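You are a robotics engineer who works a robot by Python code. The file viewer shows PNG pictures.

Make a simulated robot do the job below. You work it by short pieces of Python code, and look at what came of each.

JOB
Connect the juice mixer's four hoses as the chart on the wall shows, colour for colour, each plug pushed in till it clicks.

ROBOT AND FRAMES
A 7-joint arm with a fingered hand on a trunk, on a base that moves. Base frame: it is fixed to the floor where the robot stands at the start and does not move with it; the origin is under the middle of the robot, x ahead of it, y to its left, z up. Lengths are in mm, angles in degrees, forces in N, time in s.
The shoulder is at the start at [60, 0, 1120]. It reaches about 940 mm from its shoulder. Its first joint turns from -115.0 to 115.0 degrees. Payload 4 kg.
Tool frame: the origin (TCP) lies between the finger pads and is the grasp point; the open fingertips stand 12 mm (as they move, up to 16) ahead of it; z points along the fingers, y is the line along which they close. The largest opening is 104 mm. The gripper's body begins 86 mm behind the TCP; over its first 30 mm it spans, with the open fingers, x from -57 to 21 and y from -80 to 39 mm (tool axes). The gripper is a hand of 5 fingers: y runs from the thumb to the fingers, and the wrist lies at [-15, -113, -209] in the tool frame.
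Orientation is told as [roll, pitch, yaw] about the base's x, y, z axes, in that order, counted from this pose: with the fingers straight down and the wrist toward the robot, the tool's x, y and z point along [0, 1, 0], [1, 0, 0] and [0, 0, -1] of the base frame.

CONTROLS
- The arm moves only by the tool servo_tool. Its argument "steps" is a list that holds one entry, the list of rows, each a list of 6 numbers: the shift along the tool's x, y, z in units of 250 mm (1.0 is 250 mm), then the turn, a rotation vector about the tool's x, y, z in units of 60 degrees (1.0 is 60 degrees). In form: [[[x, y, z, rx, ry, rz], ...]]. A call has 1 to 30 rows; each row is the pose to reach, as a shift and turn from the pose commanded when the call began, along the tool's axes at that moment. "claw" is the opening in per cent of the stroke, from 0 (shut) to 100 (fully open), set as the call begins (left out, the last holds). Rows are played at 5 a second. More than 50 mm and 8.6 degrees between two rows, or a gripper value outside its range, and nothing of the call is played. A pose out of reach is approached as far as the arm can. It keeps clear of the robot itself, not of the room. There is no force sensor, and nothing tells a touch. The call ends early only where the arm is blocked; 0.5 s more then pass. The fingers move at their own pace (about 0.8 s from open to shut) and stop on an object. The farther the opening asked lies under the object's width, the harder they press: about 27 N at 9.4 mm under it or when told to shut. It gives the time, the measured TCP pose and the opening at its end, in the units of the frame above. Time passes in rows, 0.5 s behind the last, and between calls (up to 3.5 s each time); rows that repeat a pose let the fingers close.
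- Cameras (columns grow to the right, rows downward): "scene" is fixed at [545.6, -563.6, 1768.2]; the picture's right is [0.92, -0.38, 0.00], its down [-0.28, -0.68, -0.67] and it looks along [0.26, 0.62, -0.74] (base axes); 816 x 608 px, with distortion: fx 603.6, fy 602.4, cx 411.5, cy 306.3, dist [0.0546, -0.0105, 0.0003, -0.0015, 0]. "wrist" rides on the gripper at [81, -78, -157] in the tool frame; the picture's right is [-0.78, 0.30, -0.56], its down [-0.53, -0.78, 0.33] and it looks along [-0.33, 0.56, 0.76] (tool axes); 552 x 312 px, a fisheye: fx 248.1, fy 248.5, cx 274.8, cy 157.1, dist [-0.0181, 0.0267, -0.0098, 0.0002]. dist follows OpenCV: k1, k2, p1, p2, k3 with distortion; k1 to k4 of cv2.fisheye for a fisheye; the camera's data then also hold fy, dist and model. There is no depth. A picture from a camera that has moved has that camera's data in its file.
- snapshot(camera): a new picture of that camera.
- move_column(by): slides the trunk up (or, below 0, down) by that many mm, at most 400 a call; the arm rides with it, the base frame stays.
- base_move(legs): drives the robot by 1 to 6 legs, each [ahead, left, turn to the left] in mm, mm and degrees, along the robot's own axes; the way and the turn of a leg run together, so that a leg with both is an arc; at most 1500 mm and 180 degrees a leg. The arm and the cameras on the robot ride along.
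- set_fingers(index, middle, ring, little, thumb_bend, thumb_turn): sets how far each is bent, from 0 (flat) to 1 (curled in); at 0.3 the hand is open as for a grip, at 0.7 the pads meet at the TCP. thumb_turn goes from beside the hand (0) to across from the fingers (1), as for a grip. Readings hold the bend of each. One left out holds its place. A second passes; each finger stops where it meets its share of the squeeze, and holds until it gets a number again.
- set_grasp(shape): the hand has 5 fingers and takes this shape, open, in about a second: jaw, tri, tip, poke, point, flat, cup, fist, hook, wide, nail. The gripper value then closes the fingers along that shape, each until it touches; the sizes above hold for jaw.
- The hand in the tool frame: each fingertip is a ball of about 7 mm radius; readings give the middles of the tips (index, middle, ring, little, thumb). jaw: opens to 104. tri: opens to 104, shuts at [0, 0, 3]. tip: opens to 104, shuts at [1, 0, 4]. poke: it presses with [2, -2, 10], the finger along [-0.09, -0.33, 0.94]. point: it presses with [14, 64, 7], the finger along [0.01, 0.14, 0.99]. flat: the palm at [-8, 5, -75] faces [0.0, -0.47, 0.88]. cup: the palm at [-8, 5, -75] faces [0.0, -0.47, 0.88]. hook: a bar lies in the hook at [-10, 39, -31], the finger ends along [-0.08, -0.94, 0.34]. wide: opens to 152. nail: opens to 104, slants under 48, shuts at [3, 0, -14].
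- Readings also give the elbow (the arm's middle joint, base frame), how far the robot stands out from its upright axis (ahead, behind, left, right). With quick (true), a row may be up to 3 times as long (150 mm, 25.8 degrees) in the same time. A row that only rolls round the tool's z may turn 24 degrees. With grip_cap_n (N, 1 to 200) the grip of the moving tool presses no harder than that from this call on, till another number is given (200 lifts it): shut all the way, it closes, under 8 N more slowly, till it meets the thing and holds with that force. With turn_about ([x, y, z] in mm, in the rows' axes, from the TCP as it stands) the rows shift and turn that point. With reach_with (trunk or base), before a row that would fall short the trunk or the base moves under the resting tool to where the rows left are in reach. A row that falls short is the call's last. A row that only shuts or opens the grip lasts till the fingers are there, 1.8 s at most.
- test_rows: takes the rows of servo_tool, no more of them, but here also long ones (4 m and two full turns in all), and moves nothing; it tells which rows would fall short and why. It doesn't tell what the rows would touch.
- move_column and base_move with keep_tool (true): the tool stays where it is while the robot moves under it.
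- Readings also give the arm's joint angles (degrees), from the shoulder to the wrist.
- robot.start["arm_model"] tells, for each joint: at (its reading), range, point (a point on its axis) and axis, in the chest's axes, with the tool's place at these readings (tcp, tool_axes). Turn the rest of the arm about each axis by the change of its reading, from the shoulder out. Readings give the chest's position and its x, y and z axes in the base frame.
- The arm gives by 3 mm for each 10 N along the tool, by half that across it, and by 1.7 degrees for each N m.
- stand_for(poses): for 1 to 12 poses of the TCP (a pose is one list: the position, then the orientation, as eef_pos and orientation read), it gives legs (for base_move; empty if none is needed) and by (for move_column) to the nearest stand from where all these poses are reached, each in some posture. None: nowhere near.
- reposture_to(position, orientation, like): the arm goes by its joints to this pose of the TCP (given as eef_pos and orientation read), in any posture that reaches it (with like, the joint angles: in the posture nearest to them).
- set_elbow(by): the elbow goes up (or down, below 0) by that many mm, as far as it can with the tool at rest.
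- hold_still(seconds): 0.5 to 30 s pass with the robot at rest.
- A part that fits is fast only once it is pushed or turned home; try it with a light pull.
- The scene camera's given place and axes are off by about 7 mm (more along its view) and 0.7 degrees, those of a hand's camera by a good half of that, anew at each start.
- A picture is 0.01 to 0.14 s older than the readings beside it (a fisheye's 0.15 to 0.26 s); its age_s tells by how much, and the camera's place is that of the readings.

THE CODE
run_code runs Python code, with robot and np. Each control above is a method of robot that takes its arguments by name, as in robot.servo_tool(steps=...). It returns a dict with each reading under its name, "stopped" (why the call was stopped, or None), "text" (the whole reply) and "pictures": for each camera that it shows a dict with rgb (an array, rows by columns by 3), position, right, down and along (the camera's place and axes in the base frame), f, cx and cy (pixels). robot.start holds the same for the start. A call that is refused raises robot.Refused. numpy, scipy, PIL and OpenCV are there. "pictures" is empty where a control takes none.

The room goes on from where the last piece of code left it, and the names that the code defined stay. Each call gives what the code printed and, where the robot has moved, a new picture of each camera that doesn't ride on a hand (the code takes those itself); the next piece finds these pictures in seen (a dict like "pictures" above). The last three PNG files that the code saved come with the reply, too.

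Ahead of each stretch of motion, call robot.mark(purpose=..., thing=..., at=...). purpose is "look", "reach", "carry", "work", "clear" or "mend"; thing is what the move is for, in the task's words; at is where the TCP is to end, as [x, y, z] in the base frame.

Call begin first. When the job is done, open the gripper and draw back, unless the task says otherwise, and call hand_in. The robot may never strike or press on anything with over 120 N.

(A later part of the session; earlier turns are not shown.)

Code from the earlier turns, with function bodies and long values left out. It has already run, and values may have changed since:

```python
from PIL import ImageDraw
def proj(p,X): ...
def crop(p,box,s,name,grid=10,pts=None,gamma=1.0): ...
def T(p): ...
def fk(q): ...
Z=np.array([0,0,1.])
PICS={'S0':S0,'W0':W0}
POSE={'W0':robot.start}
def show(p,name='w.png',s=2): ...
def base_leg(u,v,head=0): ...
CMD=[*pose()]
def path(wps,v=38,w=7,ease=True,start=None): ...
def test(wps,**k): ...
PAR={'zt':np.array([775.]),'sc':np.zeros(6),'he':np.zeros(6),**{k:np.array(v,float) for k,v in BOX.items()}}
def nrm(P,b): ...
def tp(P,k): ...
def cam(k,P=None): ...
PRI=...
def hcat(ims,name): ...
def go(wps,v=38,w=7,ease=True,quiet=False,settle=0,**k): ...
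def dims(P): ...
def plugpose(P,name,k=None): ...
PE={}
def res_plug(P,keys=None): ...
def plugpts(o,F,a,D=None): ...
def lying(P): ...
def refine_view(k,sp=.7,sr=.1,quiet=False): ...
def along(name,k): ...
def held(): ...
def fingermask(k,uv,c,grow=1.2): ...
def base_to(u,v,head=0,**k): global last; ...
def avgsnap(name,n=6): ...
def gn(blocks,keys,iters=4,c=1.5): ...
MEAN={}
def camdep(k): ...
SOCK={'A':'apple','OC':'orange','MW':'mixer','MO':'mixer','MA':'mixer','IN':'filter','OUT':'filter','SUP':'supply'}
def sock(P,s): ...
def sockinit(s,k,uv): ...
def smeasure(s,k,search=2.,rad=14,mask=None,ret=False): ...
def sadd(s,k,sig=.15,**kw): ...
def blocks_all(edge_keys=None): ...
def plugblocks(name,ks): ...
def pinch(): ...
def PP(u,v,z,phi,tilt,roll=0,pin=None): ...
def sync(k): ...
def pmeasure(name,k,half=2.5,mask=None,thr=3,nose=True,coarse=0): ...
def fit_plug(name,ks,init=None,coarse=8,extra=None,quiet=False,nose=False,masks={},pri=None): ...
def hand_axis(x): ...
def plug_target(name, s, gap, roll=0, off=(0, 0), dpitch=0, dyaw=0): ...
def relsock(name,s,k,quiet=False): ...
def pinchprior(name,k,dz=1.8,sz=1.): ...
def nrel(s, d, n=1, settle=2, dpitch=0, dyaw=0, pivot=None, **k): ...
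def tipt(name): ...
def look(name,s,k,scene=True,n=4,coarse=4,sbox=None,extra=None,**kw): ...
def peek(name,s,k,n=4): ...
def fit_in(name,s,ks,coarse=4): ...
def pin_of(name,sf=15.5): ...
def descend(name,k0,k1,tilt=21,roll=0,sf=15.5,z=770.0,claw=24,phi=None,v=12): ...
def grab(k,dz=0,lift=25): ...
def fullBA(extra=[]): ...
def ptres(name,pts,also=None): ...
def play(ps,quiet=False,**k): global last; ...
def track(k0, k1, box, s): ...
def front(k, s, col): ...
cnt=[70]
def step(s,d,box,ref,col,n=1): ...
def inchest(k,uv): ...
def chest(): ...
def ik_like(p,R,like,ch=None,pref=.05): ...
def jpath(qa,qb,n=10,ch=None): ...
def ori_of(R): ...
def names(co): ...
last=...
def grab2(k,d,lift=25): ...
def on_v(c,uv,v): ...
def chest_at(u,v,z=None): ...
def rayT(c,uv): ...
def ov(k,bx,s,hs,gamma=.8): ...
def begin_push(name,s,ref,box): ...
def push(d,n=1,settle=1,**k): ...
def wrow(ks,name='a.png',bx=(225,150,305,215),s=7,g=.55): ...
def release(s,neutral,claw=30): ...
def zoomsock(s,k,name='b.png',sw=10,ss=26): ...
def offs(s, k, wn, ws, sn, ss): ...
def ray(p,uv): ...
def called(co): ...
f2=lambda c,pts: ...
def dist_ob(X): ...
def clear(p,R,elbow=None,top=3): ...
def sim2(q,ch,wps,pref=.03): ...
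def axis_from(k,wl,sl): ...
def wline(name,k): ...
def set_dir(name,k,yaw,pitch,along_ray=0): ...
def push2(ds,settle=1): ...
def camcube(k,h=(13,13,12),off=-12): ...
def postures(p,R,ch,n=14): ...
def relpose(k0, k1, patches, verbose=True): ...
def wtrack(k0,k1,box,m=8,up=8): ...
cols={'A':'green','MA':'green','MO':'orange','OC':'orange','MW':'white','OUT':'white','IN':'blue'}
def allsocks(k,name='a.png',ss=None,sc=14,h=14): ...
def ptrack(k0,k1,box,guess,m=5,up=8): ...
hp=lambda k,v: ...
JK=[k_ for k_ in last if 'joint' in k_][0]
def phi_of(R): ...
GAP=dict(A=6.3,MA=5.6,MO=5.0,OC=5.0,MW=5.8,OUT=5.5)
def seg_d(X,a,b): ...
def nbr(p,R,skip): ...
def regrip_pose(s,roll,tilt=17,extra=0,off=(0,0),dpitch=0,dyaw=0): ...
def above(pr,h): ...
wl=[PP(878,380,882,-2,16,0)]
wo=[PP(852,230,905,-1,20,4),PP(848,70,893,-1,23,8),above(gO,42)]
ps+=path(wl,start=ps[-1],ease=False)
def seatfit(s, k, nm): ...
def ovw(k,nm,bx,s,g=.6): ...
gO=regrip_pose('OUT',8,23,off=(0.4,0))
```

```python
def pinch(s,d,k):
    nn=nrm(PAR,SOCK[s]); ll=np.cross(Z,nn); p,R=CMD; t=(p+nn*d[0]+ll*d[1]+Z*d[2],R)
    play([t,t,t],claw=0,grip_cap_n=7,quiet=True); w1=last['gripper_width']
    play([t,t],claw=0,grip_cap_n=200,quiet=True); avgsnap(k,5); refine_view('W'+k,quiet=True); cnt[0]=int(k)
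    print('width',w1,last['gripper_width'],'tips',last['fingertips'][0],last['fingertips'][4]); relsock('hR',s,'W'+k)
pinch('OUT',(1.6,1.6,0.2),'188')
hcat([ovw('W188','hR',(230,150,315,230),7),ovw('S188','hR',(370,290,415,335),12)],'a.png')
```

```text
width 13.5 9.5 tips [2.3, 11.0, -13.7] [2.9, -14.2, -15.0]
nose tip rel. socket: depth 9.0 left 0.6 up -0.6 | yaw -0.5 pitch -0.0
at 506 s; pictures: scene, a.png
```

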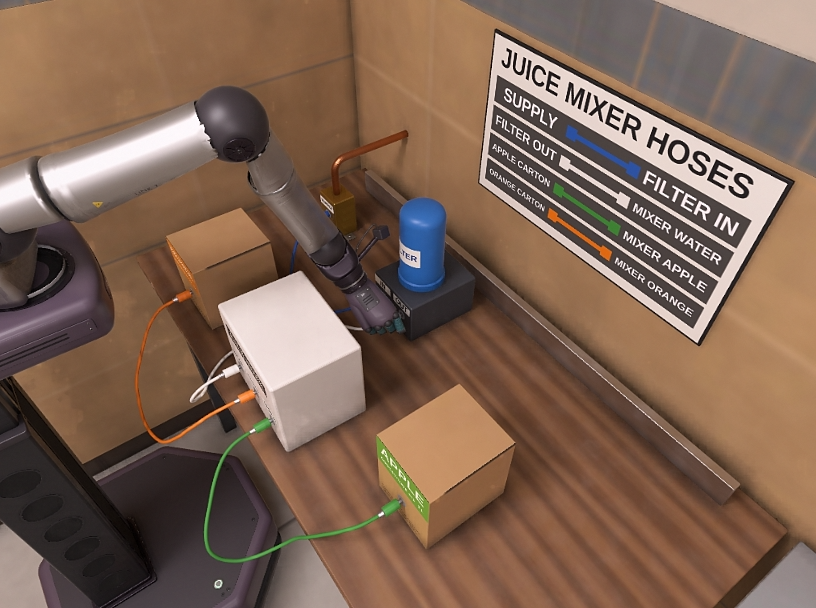

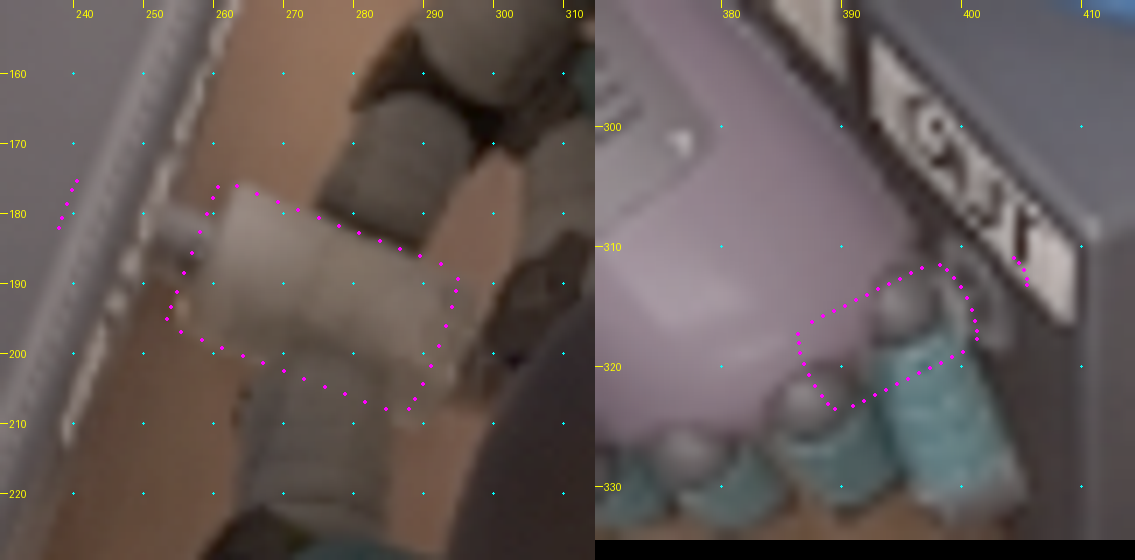

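```python
robot.mark(purpose='work',thing='white hose plug home in FILTER OUT',at=[float(t) for t in CMD[0]+nrm(PAR,SOCK['OUT'])*7])
begin_push('hR','OUT','188',(362,290,398,326))
push2([(3,0,-0.3),(6,0,-0.7),(9,0,-1.0)],settle=2)
print('plug rear px',wtrack('W188','W189',(284,186,300,212)))
wrow(['188','189'],bx=(235,150,320,220),s=7)
hcat([crop(PICS['S'+k],(375,295,415,335),14,None,10,gamma=.7) for k in ['188','189']],'b.png')
```

```text
189 cmd 9.0 | scene 0.6 (side -1.3) | wrist 1.6 (l -0.7 u -1.6) | reading 0.4 (l -0.2 u -2.0) tips [4.3, 11.3, -14.0] [1.1, -13.7, -16.2] w 9.6 None
plug rear px [ 2.  -0.5]
at 507 s; pictures: scene, a.png, b.png
```

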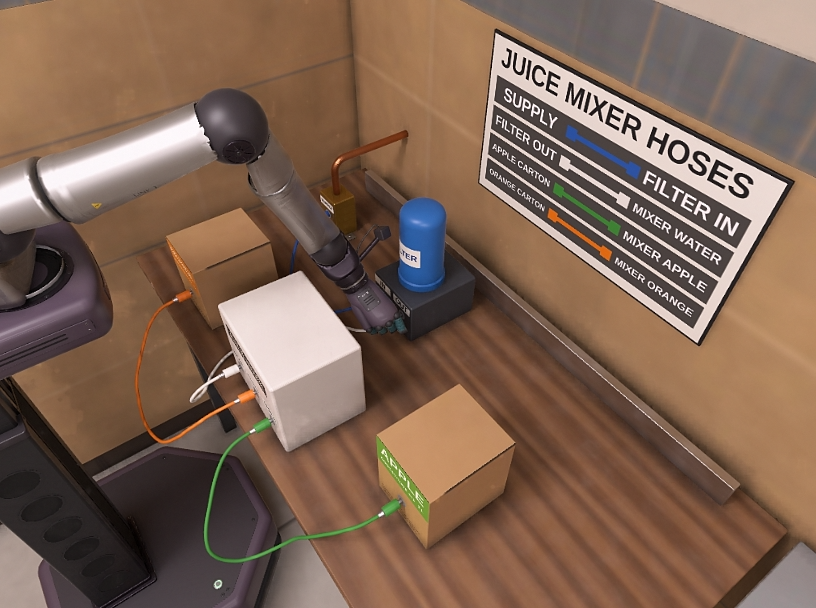

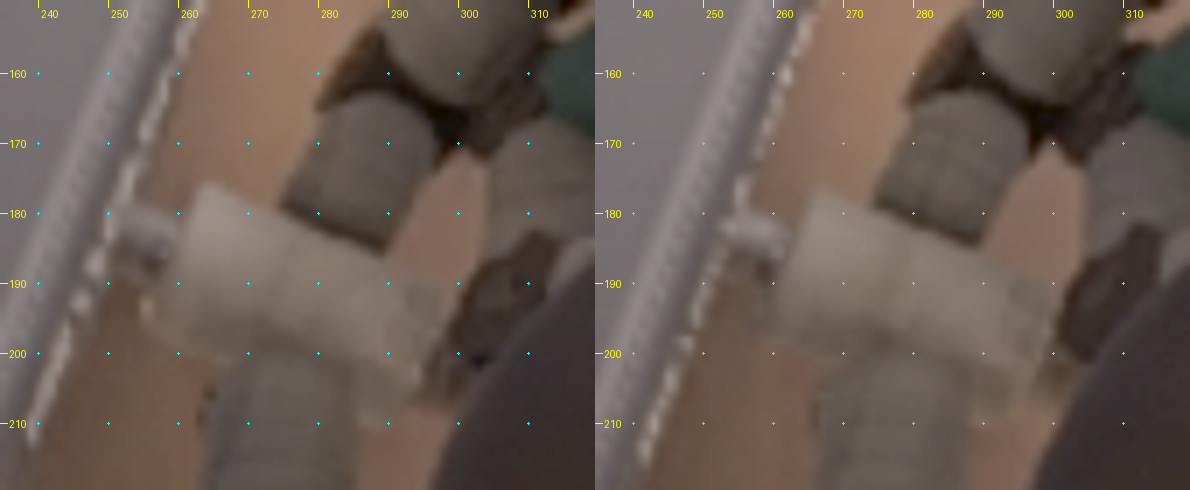

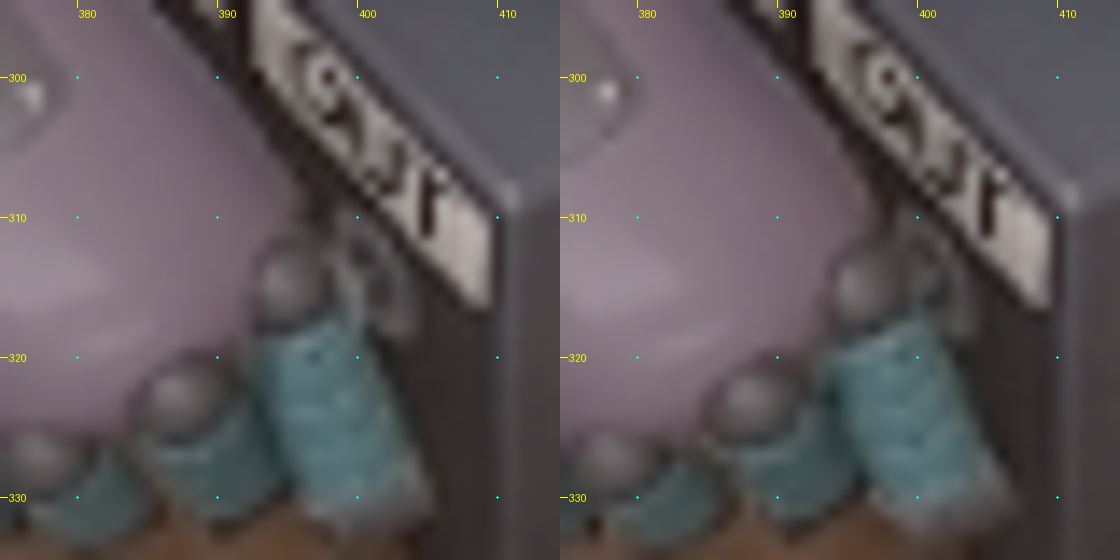

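```python
push2([(2.5,0,0.4)],settle=2)
print('plug rear px',wtrack('W188','W190',(284,186,300,212)))
wrow(['189','190'],bx=(235,150,320,220),s=7)
```

```text
190 cmd 11.5 | scene 1.1 (side -1.5) | wrist 2.6 (l -1.3 u -1.2) | reading 1.8 (l -0.7 u -1.9) tips [4.3, 11.3, -14.0] [1.1, -13.7, -16.2] w 9.6 None
plug rear px [ 2.12 -0.75]
at 508 s; pictures: scene, a.png
```

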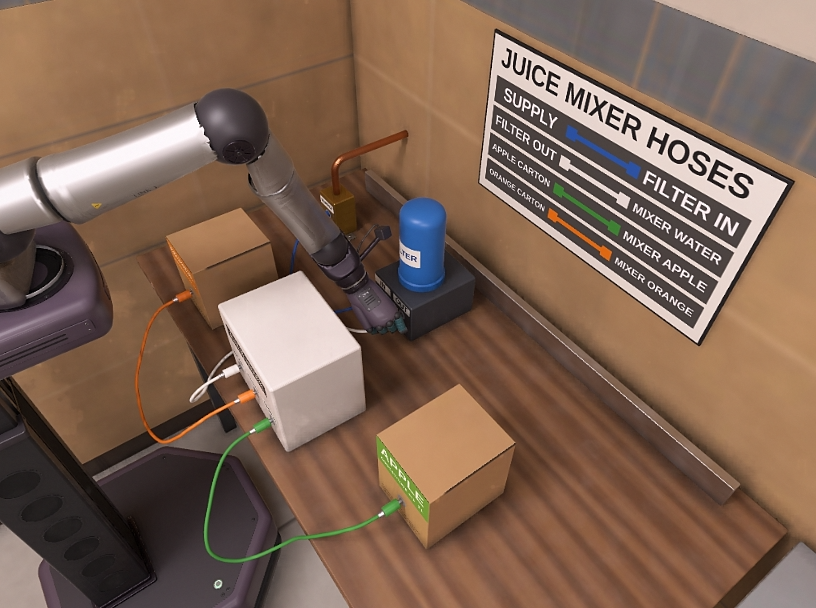

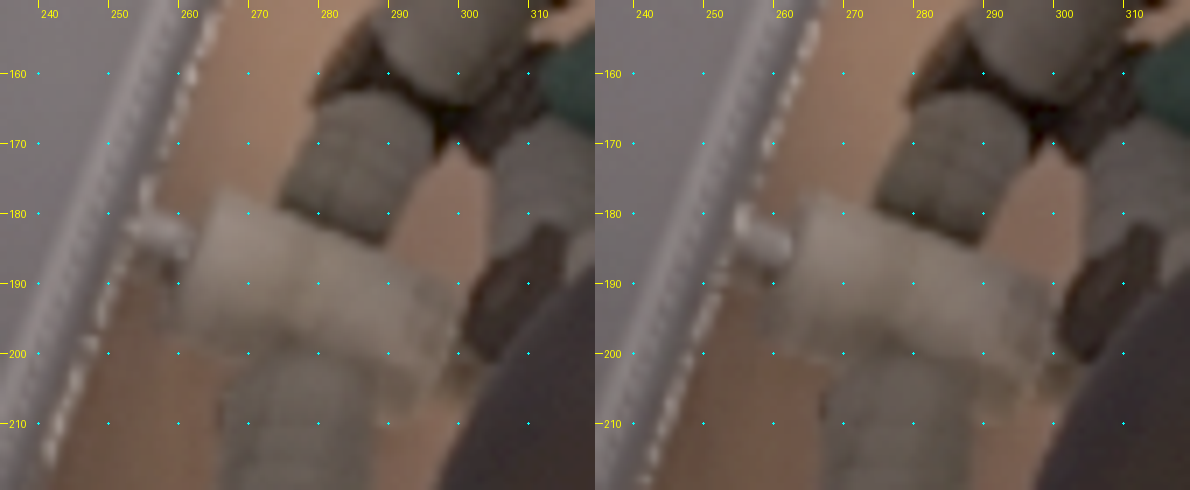

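```python
nn=nrm(PAR,SOCK['OUT'])
for k in ['167','168','169','170','171','172','173',None,'180','181','182','183','184',None,'187','188','189','190']:
    if k is None: print(); continue
    r=POSE['W'+k]; q=np.array(r[JK]); cp,cR=np.array(r['chest position']),np.array(r['chest axes']).T; pa,Ra,_=fk(q)
    pw,Rw=tp(PAR,'W'+k)
    print(k,'read',T(np.array(r['eef_pos'])).round(1),'fk',T(cp+cR@pa).round(1),'ori',r['orientation'],'fk ori',np.round(ori_of(cR@Ra),1),'img ori',np.round(ori_of(Rw),1),'q',q,'chest',T(cp).round(1),'bend',r['bend'])
```

```text
167 read [857.7  97.7 807.7] fk [858.   97.6 809.1] ori [10.3, 9.7, -79.3] fk ori [ 10.2   9.7 -79.2] img ori [ 10.2   9.7 -79.2] q [ 15.7  74.9  22.8  81.9  96.9 -47.8 -22.7] chest [ 263.2  173.9 1233.5] bend [0.74, 1.0, 1.0, 1.0, 0.5, 1.0]
168 read [867.3  95.1 806.6] fk [866.8  95.6 808.9] ori [10.2, 9.7, -79.3] fk ori [ 10.2   9.8 -79.2] img ori [ 10.5   9.8 -79.1] q [ 15.8  75.7  23.2  79.7  97.8 -48.3 -24.7] chest [ 262.7  174.  1233.5] bend [0.74, 1.0, 1.0, 1.0, 0.5, 1.0]
169 read [870.7  93.4 807. ] fk [871.7  94.5 806.8] ori [10.2, 9.7, -79.4] fk ori [ 10.2   9.6 -79.3] img ori [ 10.3   9.7 -79.3] q [ 15.7  76.2  23.4  78.4  98.3 -48.8 -25.7] chest [ 262.5  173.7 1231.6] bend [0.74, 1.0, 1.0, 1.0, 0.5, 1.0]
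170 read [875.2  93.3 807.7] fk [873.2  93.9 807.2] ori [10.1, 9.7, -79.4] fk ori [ 10.1   9.6 -79.4] img ori [ 10.1   9.7 -79.3] q [ 15.8  76.6  23.6  77.5  98.7 -49.1 -26.5] chest [ 261.   174.3 1232.4] bend [0.74, 1.0, 1.0, 1.0, 0.5, 1.0]
171 read [878.6  93.9 806.3] fk [877.9  94.8 808. ] ori [10.1, 9.6, -79.3] fk ori [ 10.2   9.6 -79.2] img ori [ 10.1   9.7 -79.3] q [ 15.7  76.8  23.8  76.7  98.9 -49.3 -27.2] chest [ 261.4  174.4 1232.4] bend [0.74, 1.0, 1.0, 1.0, 0.5, 1.0]
172 read [879.   93.9 806.4] fk [878.1  94.7 807.8] ori [10.0, 9.6, -79.3] fk ori [ 10.1   9.6 -79.4] img ori [ 10.1   9.6 -79.3] q [ 15.7  77.   23.9  76.3  99.2 -49.5 -27.5] chest [ 260.5  174.6 1232.4] bend [0.74, 1.0, 1.0, 1.0, 0.5, 1.0]
173 read [876.   93.9 807.4] fk [875.2  95.5 808.5] ori [10.2, 9.8, -79.0] fk ori [ 10.2   9.8 -79. ] img ori [ 10.2   9.8 -79. ] q [ 15.8  76.3  23.7  77.9  98.4 -48.8 -26.4] chest [ 263.2  173.7 1233.1] bend [0.74, 1.0, 1.0, 1.0, 0.5, 1.0]

180 read [911.6 403.  804.7] fk [911.  402.8 806.3] ori [14.7, -0.2, -80.3] fk ori [ 14.8  -0.2 -80.3] img ori [ 14.9   0.1 -80.3] q [-23.6  96.2  33.3  32.7 105.4 -81.1 -24.3] chest [ 262.5  175.5 1232.4] bend [0.74, 1.0, 1.0, 1.0, 0.5, 1.0]
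181 read [917.5 402.5 804.4] fk [916.8 402.5 804.9] ori [14.8, 0.0, -80.4] fk ori [ 14.7  -0.2 -80.4] img ori [ 14.8  -0.1 -80.5] q [-24.4  98.   33.6  28.5 105.5 -81.6 -26.6] chest [ 261.1  174.8 1233.1] bend [0.74, 1.0, 1.0, 1.0, 0.5, 1.0]
182 read [920.8 403.1 803.7] fk [919.  402.7 805. ] ori [14.7, -0.1, -80.4] fk ori [ 14.6  -0.2 -80.3] img ori [ 14.7  -0.1 -80.4] q [-24.8  98.7  33.7  26.7 105.6 -81.9 -27.7] chest [ 260.6  174.7 1233.1] bend [0.74, 1.0, 1.0, 1.0, 0.5, 1.0]
183 read [920.9 403.9 805.1] fk [921.2 403.  805.9] ori [14.7, -0.1, -80.5] fk ori [ 14.7  -0.1 -80.5] img ori [ 14.7  -0.1 -80.5] q [-25.   99.1  33.8  25.5 105.7 -82.1 -28.3] chest [ 260.3  174.9 1233.1] bend [0.74, 1.0, 1.0, 1.0, 0.5, 1.0]
184 read [920.3 403.1 805.6] fk [920.1 403.5 805.6] ori [14.8, -0.1, -80.4] fk ori [ 14.8  -0.2 -80.2] img ori [ 14.8  -0.1 -80.4] q [-24.1  97.3  33.6  29.8 105.2 -81.4 -26. ] chest [ 265.3  176.  1232.1] bend [0.74, 1.0, 1.0, 1.0, 0.5, 1.0]

187 read [870.5  21.6 804.1] fk [868.8  23.1 805.8] ori [22.7, 8.2, -78.2] fk ori [ 22.9   8.2 -78.3] img ori [ 22.9   8.4 -78.4] q [ 19.4  74.6  15.1  86.   75.  -38.    0.4] chest [ 262.   174.3 1233. ] bend [0.71, 0.93, 0.95, 0.96, 0.5, 1.0]
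188 read [872.   23.1 805.4] fk [869.8  24.  806.5] ori [22.9, 8.2, -78.3] fk ori [ 22.9   8.2 -78.4] img ori [ 23.    8.4 -78.4] q [ 19.3  74.6  15.2  85.8  75.4 -38.1   0.1] chest [ 261.7  174.3 1233. ] bend [0.74, 1.0, 1.0, 1.0, 0.5, 1.0]
189 read [872.4  22.9 803.4] fk [873.7  20.6 804.1] ori [22.9, 8.2, -78.5] fk ori [ 22.9   8.2 -78.6] img ori [ 22.9   8.4 -78.6] q [ 19.2  75.2  15.3  84.6  76.4 -38.2  -1. ] chest [ 261.1  171.8 1231.8] bend [0.74, 1.0, 1.0, 1.0, 0.5, 1.0]
190 read [873.8  22.4 803.5] fk [874.8  20.5 804.5] ori [22.8, 8.3, -78.7] fk ori [ 22.9   8.3 -78.7] img ori [ 22.9   8.4 -78.7] q [ 19.2  75.2  15.3  84.4  76.7 -38.1  -1.3] chest [ 261.   171.9 1231.8] bend [0.74, 1.0, 1.0, 1.0, 0.5, 1.0]
at 508 s; pictures: none, as the robot has not moved
```

```python
def fit_free(name,ks,init,coarse=4,pri=(6,6,6,10,10),quiet=False):
    PAR[name]=np.array(init,float); MEAN[name]=PAR[name].copy(); PRI[name]=list(pri)
    for it in range(4):
        for k in ks: pmeasure(name,k,2.5 if it==0 else 2,nose=False,coarse=(coarse if k[0]=='W' else 0) if it==0 else 0)
        sd=gn([(lambda P,k=k:res_plug(P,[(name,k)]),[name]) for k in ks],[name],3)
    if not quiet: print(name,PAR[name],'sd',sd[name],'rms',[round(float(np.sqrt(np.mean((res_plug(PAR,[(name,k)])*.5)**2))),2) for k in ks if PE[name,k][0].any()],'n',[int(PE[name,k][0].sum()) for k in ks])
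refine_view('W185')
GAP['IN']=0
print('model',seatfit('IN',0,0),seatfit('OUT',0,0))
fit_free('Bi',['W186','S185'],seatfit('IN',0,0))
fit_free('Bi',['W187','S185'],seatfit('IN',0,0))
fit_free('Wo',['W186','S185'],seatfit('OUT',0,0))
fit_free('Wo',['W187','S185'],seatfit('OUT',0,0))
fit_free('Wo',['W166','S185'],seatfit('OUT',0,0))
hcat([ovw('W186','Bi',(185,250,255,310),8),ovw('W186','Wo',(220,175,290,235),8)],'a.png')
hcat([ovw('S185','Bi',(362,282,392,312),18),ovw('S185','Wo',(380,302,410,332),18)],'b.png')
```

```text
W185 d [ 1.53  2.48 -1.1   0.18 -0.06  0.01] 88 0.1
model [892.93  93.31 819.67  -1.27   0.  ] [885.18  21.42 819.47  -1.27   0.  ]
Bi [891.5   93.53 820.85  -3.     4.37] sd [0.21 0.25 0.77 0.9  2.9 ] rms [0.08, 0.35] n [24, 30]
Bi [891.7   93.61 820.62  -3.06   3.7 ] sd [0.17 0.23 0.77 0.83 2.93] rms [0.12, 0.31] n [23, 30]
Wo [884.59  22.19 819.83  -4.35   1.03] sd [0.21 0.21 0.55 0.78 2.09] rms [0.54, 0.19] n [29, 30]
Wo [883.42  22.74 819.04   4.23  -9.39] sd [0.25 0.22 0.47 0.8  1.95] rms [0.72, 0.13] n [17, 30]
Wo [884.12  22.14 819.87  -3.73   0.64] sd [0.23 0.32 0.4  1.24 1.53] rms [0.46, 0.22] n [16, 30]
at 508 s; pictures: a.png, b.png
```

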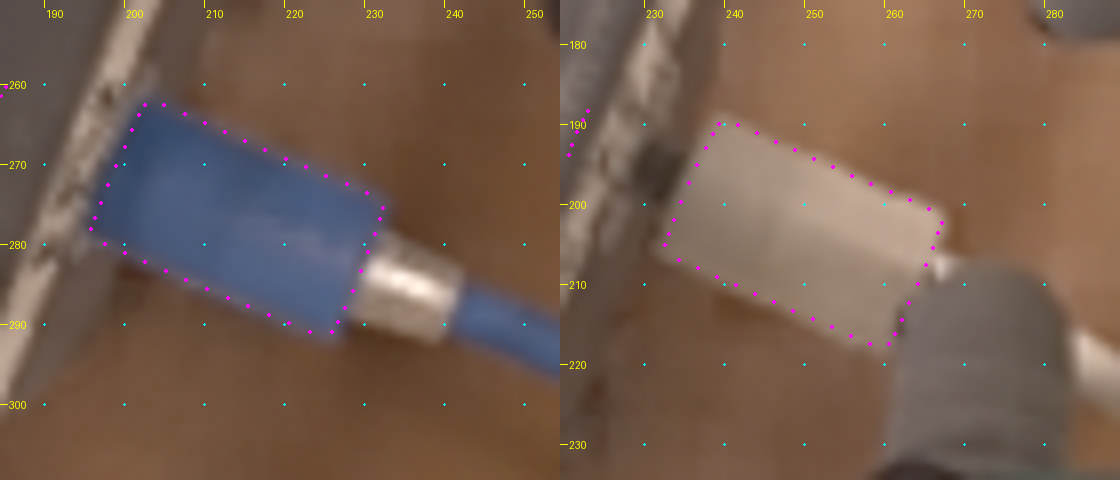

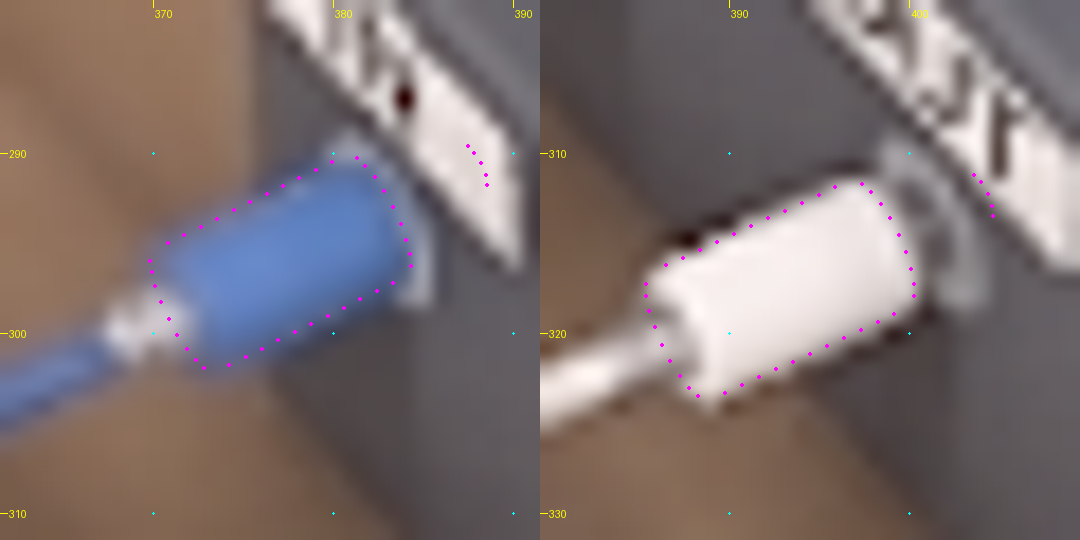

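```python
push2([(0,1.2,0.3),(0,2.4,0.6)],settle=2)
print('plug rear px',wtrack('W188','W191',(284,186,300,212)), 'chest',T(np.array(last['chest position'])).round(1))
wrow(['190','191'],bx=(235,150,320,220),s=7)
```

```text
191 cmd 11.5 | scene 1.1 (side -0.9) | wrist 3.8 (l -1.0 u -0.9) | reading 3.4 (l 0.2 u -1.1) tips [4.3, 11.3, -14.0] [1.1, -13.8, -16.2] w 9.6 None
plug rear px [ 2.25 -1.62] chest [ 261.2  171.5 1231.8]
at 509 s; pictures: scene, a.png
```

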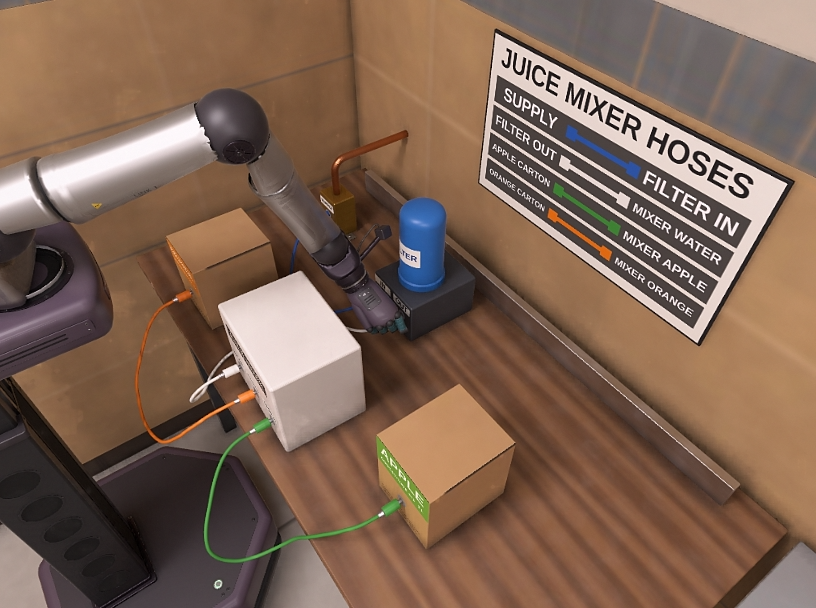

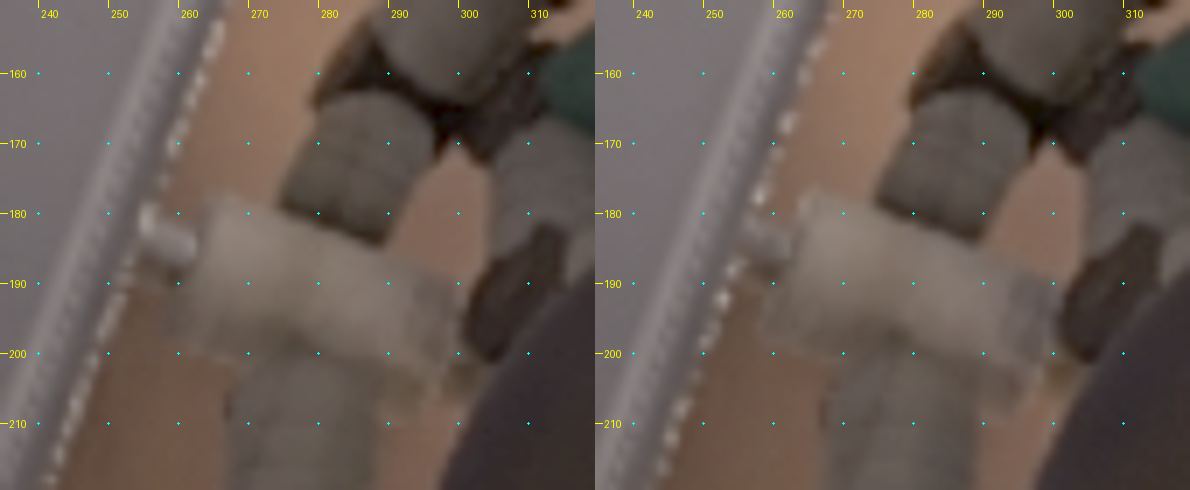

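```python
push2([(2.5,0.6,0.6)],settle=2)
print('plug rear px',wtrack('W188','W192',(284,186,300,212)), 'chest',T(np.array(last['chest position'])).round(1))
wrow(['191','192'],bx=(235,150,320,220),s=7)
```

```text
192 cmd 14.0 | scene 8.1 (side -0.2) | wrist 7.9 (l -0.4 u -0.2) | reading 6.0 (l 0.5 u 0.1) tips [3.7, 9.9, -13.0] [1.1, -13.8, -16.2] w 9.3 None
plug rear px [ 2.12 -1.5 ] chest [ 261.1  173.8 1231.9]
at 509 s; pictures: scene, a.png
```

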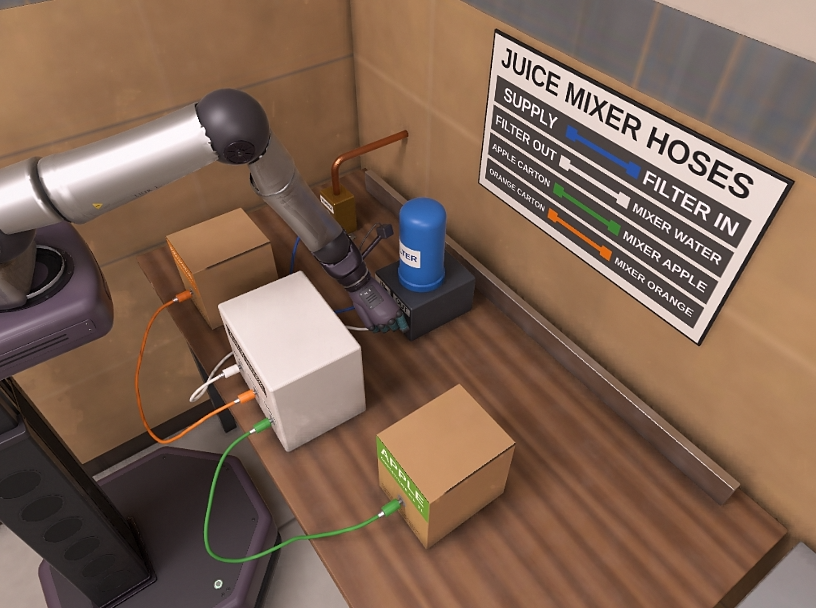

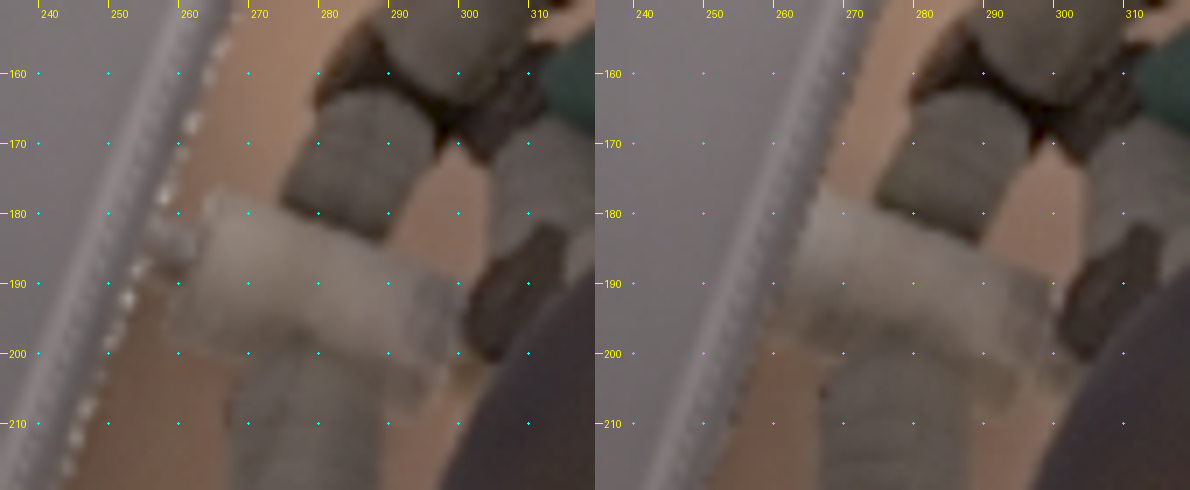

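```python
push2([(-4,-1.2,0),(-9,-2.6,-0.4),(-11.5,-3,-0.6)],settle=1)
print('plug rear px',wtrack('W188','W193',(284,186,300,212)))
wrow(['192','193'],bx=(235,150,320,220),s=7)
```

```text
193 cmd 2.5 | scene 5.0 (side -0.9) | wrist 5.5 (l -0.6 u 0.0) | reading 4.8 (l 1.0 u 0.0) tips [3.7, 9.9, -13.0] [3.5, -14.5, -16.6] w 8.9 None
plug rear px [ 0.75 -1.38]
at 510 s; pictures: scene, a.png
```

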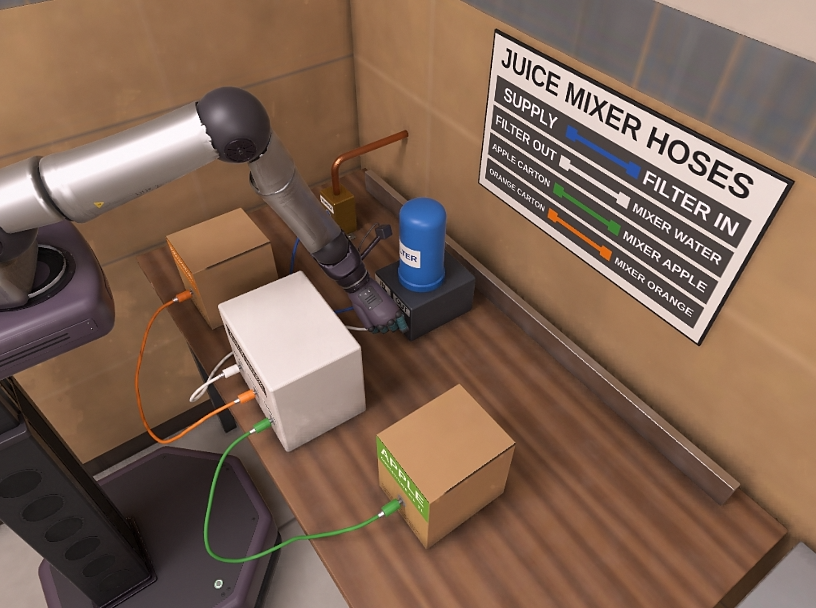

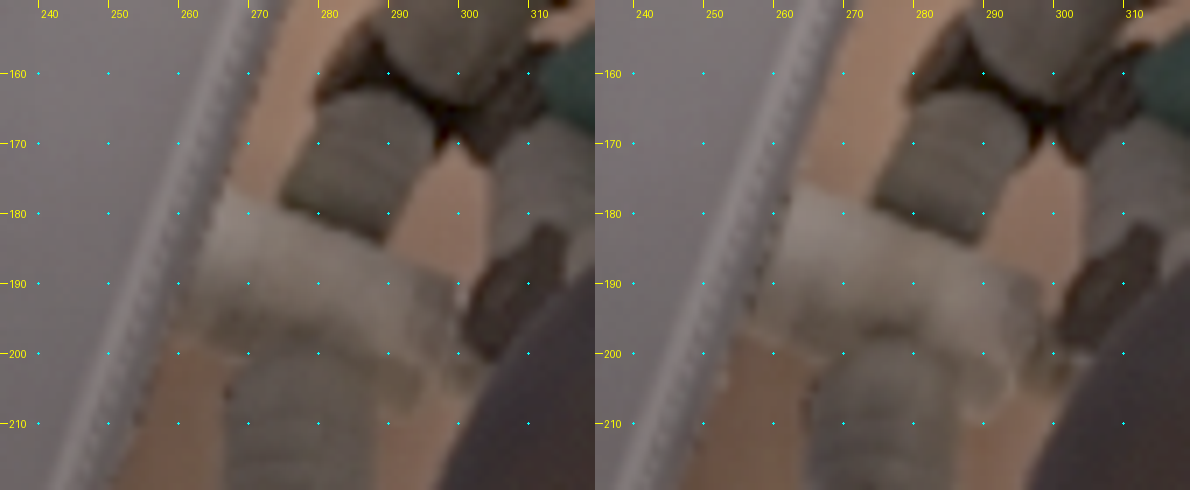

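```python
p,R=CMD; up=(p-R[:,2]*36,R)
wu=[PP(852,60,905,0,20,8),PP(838,150,1003,0,19,8)]
q=np.array(last[JK]); q2=sim2(q,chest(),[up]+wu); test([up]+wu)
ch2=chest_at(62,175)
G={'OC':regrip_pose('OC',10,20),'MW':regrip_pose('MW',4,21),'MO':regrip_pose('MO',8,21),'MA':regrip_pose('MA',12,21),'A':regrip_pose('A',8,20)}
def back(s,d,h): 
    p,R=G[s]; return (p-R[:,2]*h-nrm(PAR,SOCK[s])*d,R)
seq=[PP(540,240,995,0,20,9),PP(512,325,910,0,20,10),above(G['OC'],42),G['OC'],back('OC',8,50),PP(505,215,885,-1,20,7),back('MW',4,48),G['MW'],back('MW',6,48),back('MO',6,48),G['MO'],back('MO',6,48),back('MA',6,48),G['MA'],back('MA',8,50),PP(510,-150,885,-1,20,10),PP(590,-290,880,0,20,8),above(G['A'],42),G['A']]
q3=sim2(q2,ch2,seq)
```

```text
0 q [ 16.  68.   9.  91.  79. -34.   1.] err 0.0 elbow [ 635.   88. 1363.] way (11, 'thumb', 'filter') end [(25, 'thumb', 'filter'), (28, 'tube2', 'mixer')]
1 q [ 11.  59.  10.  96.  92. -35. -10.] err 0.0 elbow [ 618.  116. 1410.] way (28, 'thumb', 'filter') end [(36, 'heel', 'mixer'), (36, 'palmL', 'mixer')]
2 q [  6.  46.  19. 102. 108. -47. -19.] err 0.0 elbow [ 571.  147. 1477.] way (37, 'palmL', 'mixer') end [(63, 'little', 'mixer'), (79, 'little2', 'mixer')]
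8 rows: every row is in reach
fingertips at the last pose, as now bent (base frame): [[784.0, 327.0, 999.0], [756.0, 328.0, 1040.0], [739.0, 327.0, 1042.0], [726.0, 325.0, 1042.0], [777.0, 350.0, 1005.0]]
0 q [ -5.  41.  21. 117. 106. -49.   2.] err 0.0 elbow [ 350.  200. 1497.] way (40, 'little', 'mixer') end [(66, 'index', 'mixer'), (74, 'thumb', 'carton')]
1 q [-18.  57.  21. 110. 102. -52.  19.] err 0.0 elbow [ 400.  270. 1425.] way (37, 'index', 'carton') end [(39, 'index', 'carton'), (39, 'thumb', 'carton')]
2 q [-19.  65.  19. 104.  98. -50.  22.] err 0.0 elbow [ 421.  286. 1381.] way (27, 'index', 'carton') end [(27, 'index', 'carton'), (29, 'thumb', 'carton')]
3 q [-20.  72.  18.  97.  96. -50.  22.] err 0.0 elbow [ 433.  295. 1342.] way (13, 'index', 'carton') end [(13, 'index', 'carton'), (14, 'thumb', 'carton')]
4 q [-19.  64.  19. 106.  98. -50.  23.] err 0.0 elbow [ 417.  285. 1388.] way (16, 'index', 'carton') end [(38, 'index', 'carton'), (39, 'thumb', 'carton')]
5 q [-12.  58.  11. 117.  88. -44.  27.] err 0.0 elbow [ 411.  243. 1418.] way (40, 'index', 'carton') end [(45, 'index', 'mixer'), (45, 'thumb', 'carton')]
6 q [ -4.  62.  -2. 118.  67. -37.  36.] err 0.0 elbow [ 430.  201. 1398.] way (28, 'thumb', 'mixer') end [(28, 'thumb', 'mixer'), (31, 'index', 'mixer')]
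7 q [ -6.  70.  -3. 110.  68. -35.  36.] err 0.0 elbow [ 449.  213. 1352.] way (7, 'thumb', 'mixer') end [(7, 'thumb', 'mixer'), (10, 'index', 'mixer')]
8 q [ -7.  62.  -5. 118.  67. -34.  38.] err 0.0 elbow [ 428.  218. 1397.] way (10, 'thumb', 'mixer') end [(30, 'thumb', 'mixer'), (33, 'index', 'mixer')]
9 q [  6.  61.  -8. 118.  46. -29.  45.] err 0.0 elbow [ 426.  147. 1401.] way (30, 'thumb', 'mixer') end [(32, 'thumb', 'mixer'), (36, 'index', 'mixer')]
10 q [  4.  69.  -8. 110.  49. -28.  46.] err 0.0 elbow [ 448.  157. 1356.] way (9, 'thumb', 'mixer') end [(9, 'thumb', 'mixer'), (12, 'camera', 'mixer')]
11 q [  5.  61.  -9. 118.  45. -28.  47.] err 0.0 elbow [ 427.  154. 1401.] way (12, 'thumb', 'mixer') end [(32, 'thumb', 'mixer'), (36, 'index', 'mixer')]
12 q [ 21.  61.  -8. 113.  29. -22.  48.] err 0.0 elbow [ 406.   70. 1405.] way (32, 'thumb', 'mixer') end [(36, 'thumb', 'mixer'), (41, 'index', 'mixer')]
13 q [ 18.  68.  -8. 106.  32. -22.  49.] err 0.0 elbow [ 431.   78. 1361.] way (12, 'thumb', 'mixer') end [(12, 'thumb', 'mixer'), (15, 'camera', 'mixer')]
14 q [ 22.  60.  -8. 114.  28. -22.  49.] err 0.0 elbow [ 404.   69. 1407.] way (15, 'thumb', 'mixer') end [(38, 'thumb', 'mixer'), (44, 'index', 'mixer')]
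15 q [ 30.  59. -11. 105.  21. -14.  45.] err 0.0 elbow [ 382.   30. 1412.] way (32, 'thumb', 'mixer') end [(32, 'thumb', 'mixer'), (38, 'thumb2', 'mixer')]
16 q [ 35.  72. -17.  72.  22.   6.  41.] err 0.0 elbow [ 396.   -8. 1340.] way (27, 'thumb', 'mixer') end [(56, 'index', 'apple'), (56, 'thumb', 'apple')]
17 q [ 35.  80. -20.  58.  24.  12.  42.] err 0.0 elbow [ 404.  -18. 1292.] way (28, 'index', 'apple') end [(28, 'index', 'apple'), (30, 'thumb', 'apple')]
18 q [ 34.  87. -23.  51.  25.  13.  46.] err 0.0 elbow [ 413.  -13. 1251.] way (14, 'index', 'apple') end [(14, 'index', 'apple'), (15, 'thumb', 'apple')]
at 510 s; pictures: scene
```

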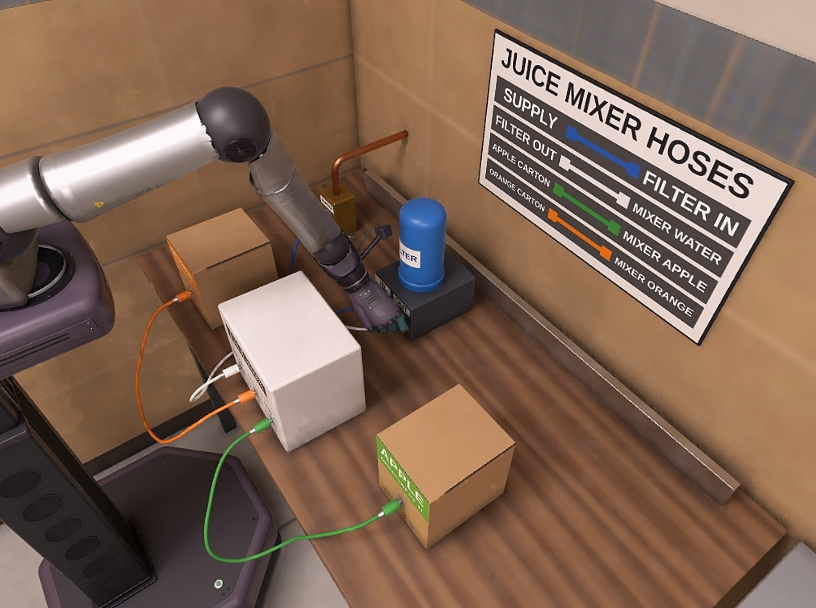

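```python
robot.mark(purpose='clear',thing='white hose plug in FILTER OUT',at=[float(t) for t in wu[-1][0]])
p,R,ps=release('OUT',2.8)
ps+=path(wu,start=ps[-1])
play(ps,claw=24)
avgsnap('194',8); allsocks('S194',ss=['SUP','IN','OUT'],sc=16); print(front('S194','OUT','W'))
print(last['stands out'])
```

```text
t 514.4 TCP(T) [840.48 151.43 988.4 ] ori [19.0, 7.9, -77.0] w 24.9 stopped None 
 q [13.5, 48.1, 28.4, 101.6, 102.0, -52.8, -16.4] elbow [ 575.77  115.27 1466.  ] base [262.33 169.51] 13.4 chest z 1232.0
 err(T) [ 0.25  0.01 -0.2 ] rot [-0.1   0.   -0.35] tips [1.6, 19.2, -14.1] [1.9, -20.0, -14.9]
[-1.15 -1.56]
[589.0, 276.0, 276.0, 276.0]
at 514 s; pictures: scene, a.png
```

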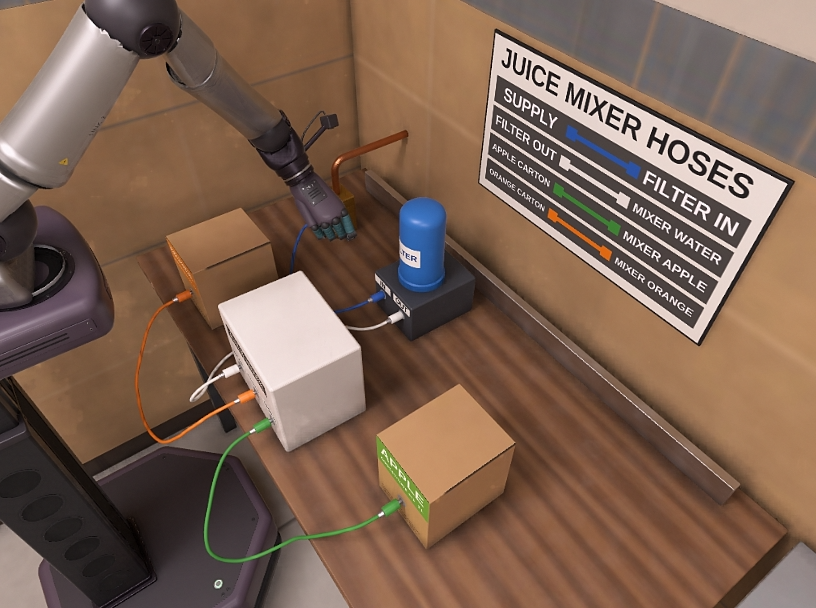

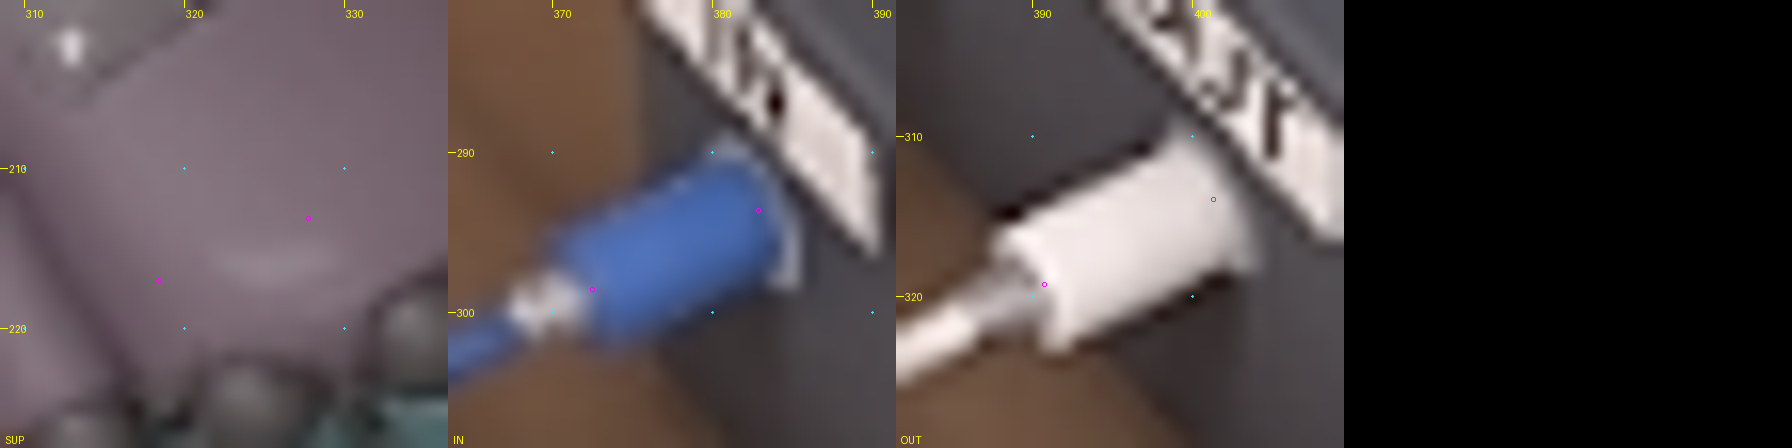

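```python
leg=base_leg(62,172,0); print(leg); assert abs(leg[2])<2 and abs(leg[1])<20
robot.mark(purpose='mend',thing='orange hose plug at ORANGE CARTON, not yet clicked',at=[float(t) for t in G['OC'][0]])
base_to(62,172,0)
wl=[PP(545,235,997,0,20,9),PP(512,322,912,0,20,10),above(G['OC'],42)]
q=np.array(last[JK]); sim2(q,chest(),wl); test(wl+[G['OC']])
```

```text
[-200.32638318865855, 2.6337346809976854, -0.08177742523580278]
t 516.3 TCP(T) [644.69 153.59 987.3 ] ori [19.0, 8.0, -77.0] w 24.9 stopped None 
 q [13.5, 48.0, 28.4, 101.6, 102.0, -52.8, -16.4] elbow [ 376.95  115.9  1468.9 ] base [ 64.93 176.58] 13.5 chest z 1232.5
0 q [  1.  42.  28. 117. 103. -53.   3.] err 0.0 elbow [ 361.  174. 1492.] way (40, 'little', 'mixer') end [(63, 'index', 'mixer'), (75, 'thumb', 'carton')]
1 q [-15.  57.  25. 111. 100. -55.  20.] err 0.0 elbow [ 410.  253. 1422.] way (36, 'thumb', 'carton') end [(39, 'index', 'carton'), (39, 'thumb', 'carton')]
2 q [-18.  66.  21. 105.  96. -52.  23.] err 0.0 elbow [ 429.  277. 1377.] way (27, 'index', 'carton') end [(27, 'index', 'carton'), (29, 'thumb', 'carton')]
11 rows: every row is in reach
fingertips at the last pose, as now bent (base frame): [[450.0, 431.0, 817.0], [424.0, 444.0, 848.0], [406.0, 442.0, 850.0], [394.0, 440.0, 853.0], [440.0, 469.0, 825.0]]
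at 516 s; pictures: scene
```

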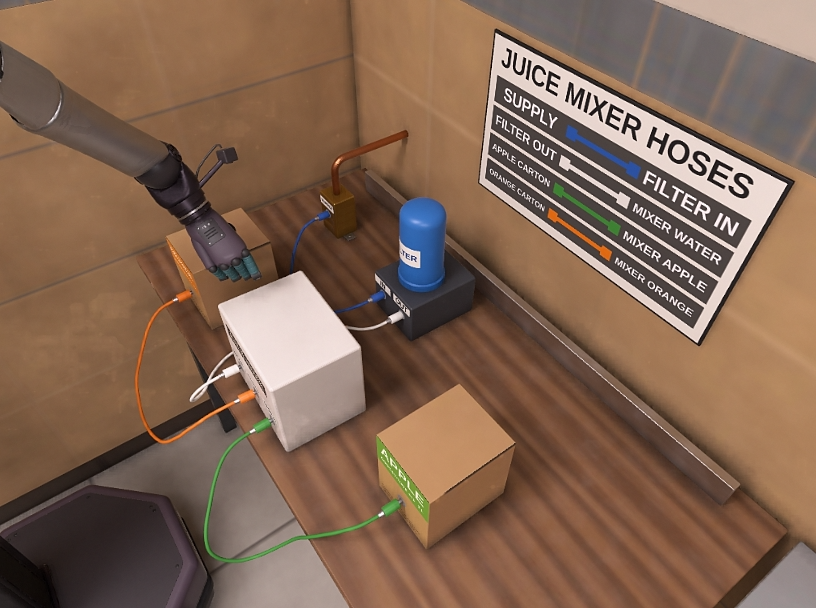

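```python
avgsnap('195',10)
go(wl,settle=2,claw=24)
avgsnap('196',6); refine_view('W196')
print(seatfit('OC',0,0)); fit_free('Oc',['W196','S195'],seatfit('OC',0,0),coarse=5)
hcat([ovw('W196','Oc',(220,160,300,240),7),ovw('S195','Oc',(168,280,198,310),18)],'a.png'); show(PICS['W196'],'w.png',2)
```

```text
t 518.8 TCP(T) [525.71 329.62 845.7 ] ori [20.2, 10.0, -76.1] w 24.9 stopped None 
 q [-13.2, 67.4, 26.7, 104.7, 92.1, -56.8, 23.6] elbow [ 439.46  250.7  1367.5 ] base [ 64.61 176.55] 13.5 chest z 1232.3
 err(T) [ 0.38 -0.97  0.61] rot [ 0.   -0.2   0.18] tips [1.6, 19.2, -14.1] [1.9, -20.0, -14.9]
W196 d [ 0.01  0.79  0.43 -0.01 -0.02  0.02] 26 0.06
[554.55 335.87 819.57   0.34   0.  ]
Oc [555.25 335.74 819.95   0.06   1.85] sd [0.2  0.19 0.49 0.72 1.8 ] rms [0.18, 0.08] n [26, 30]
at 519 s; pictures: scene, a.png, w.png
```

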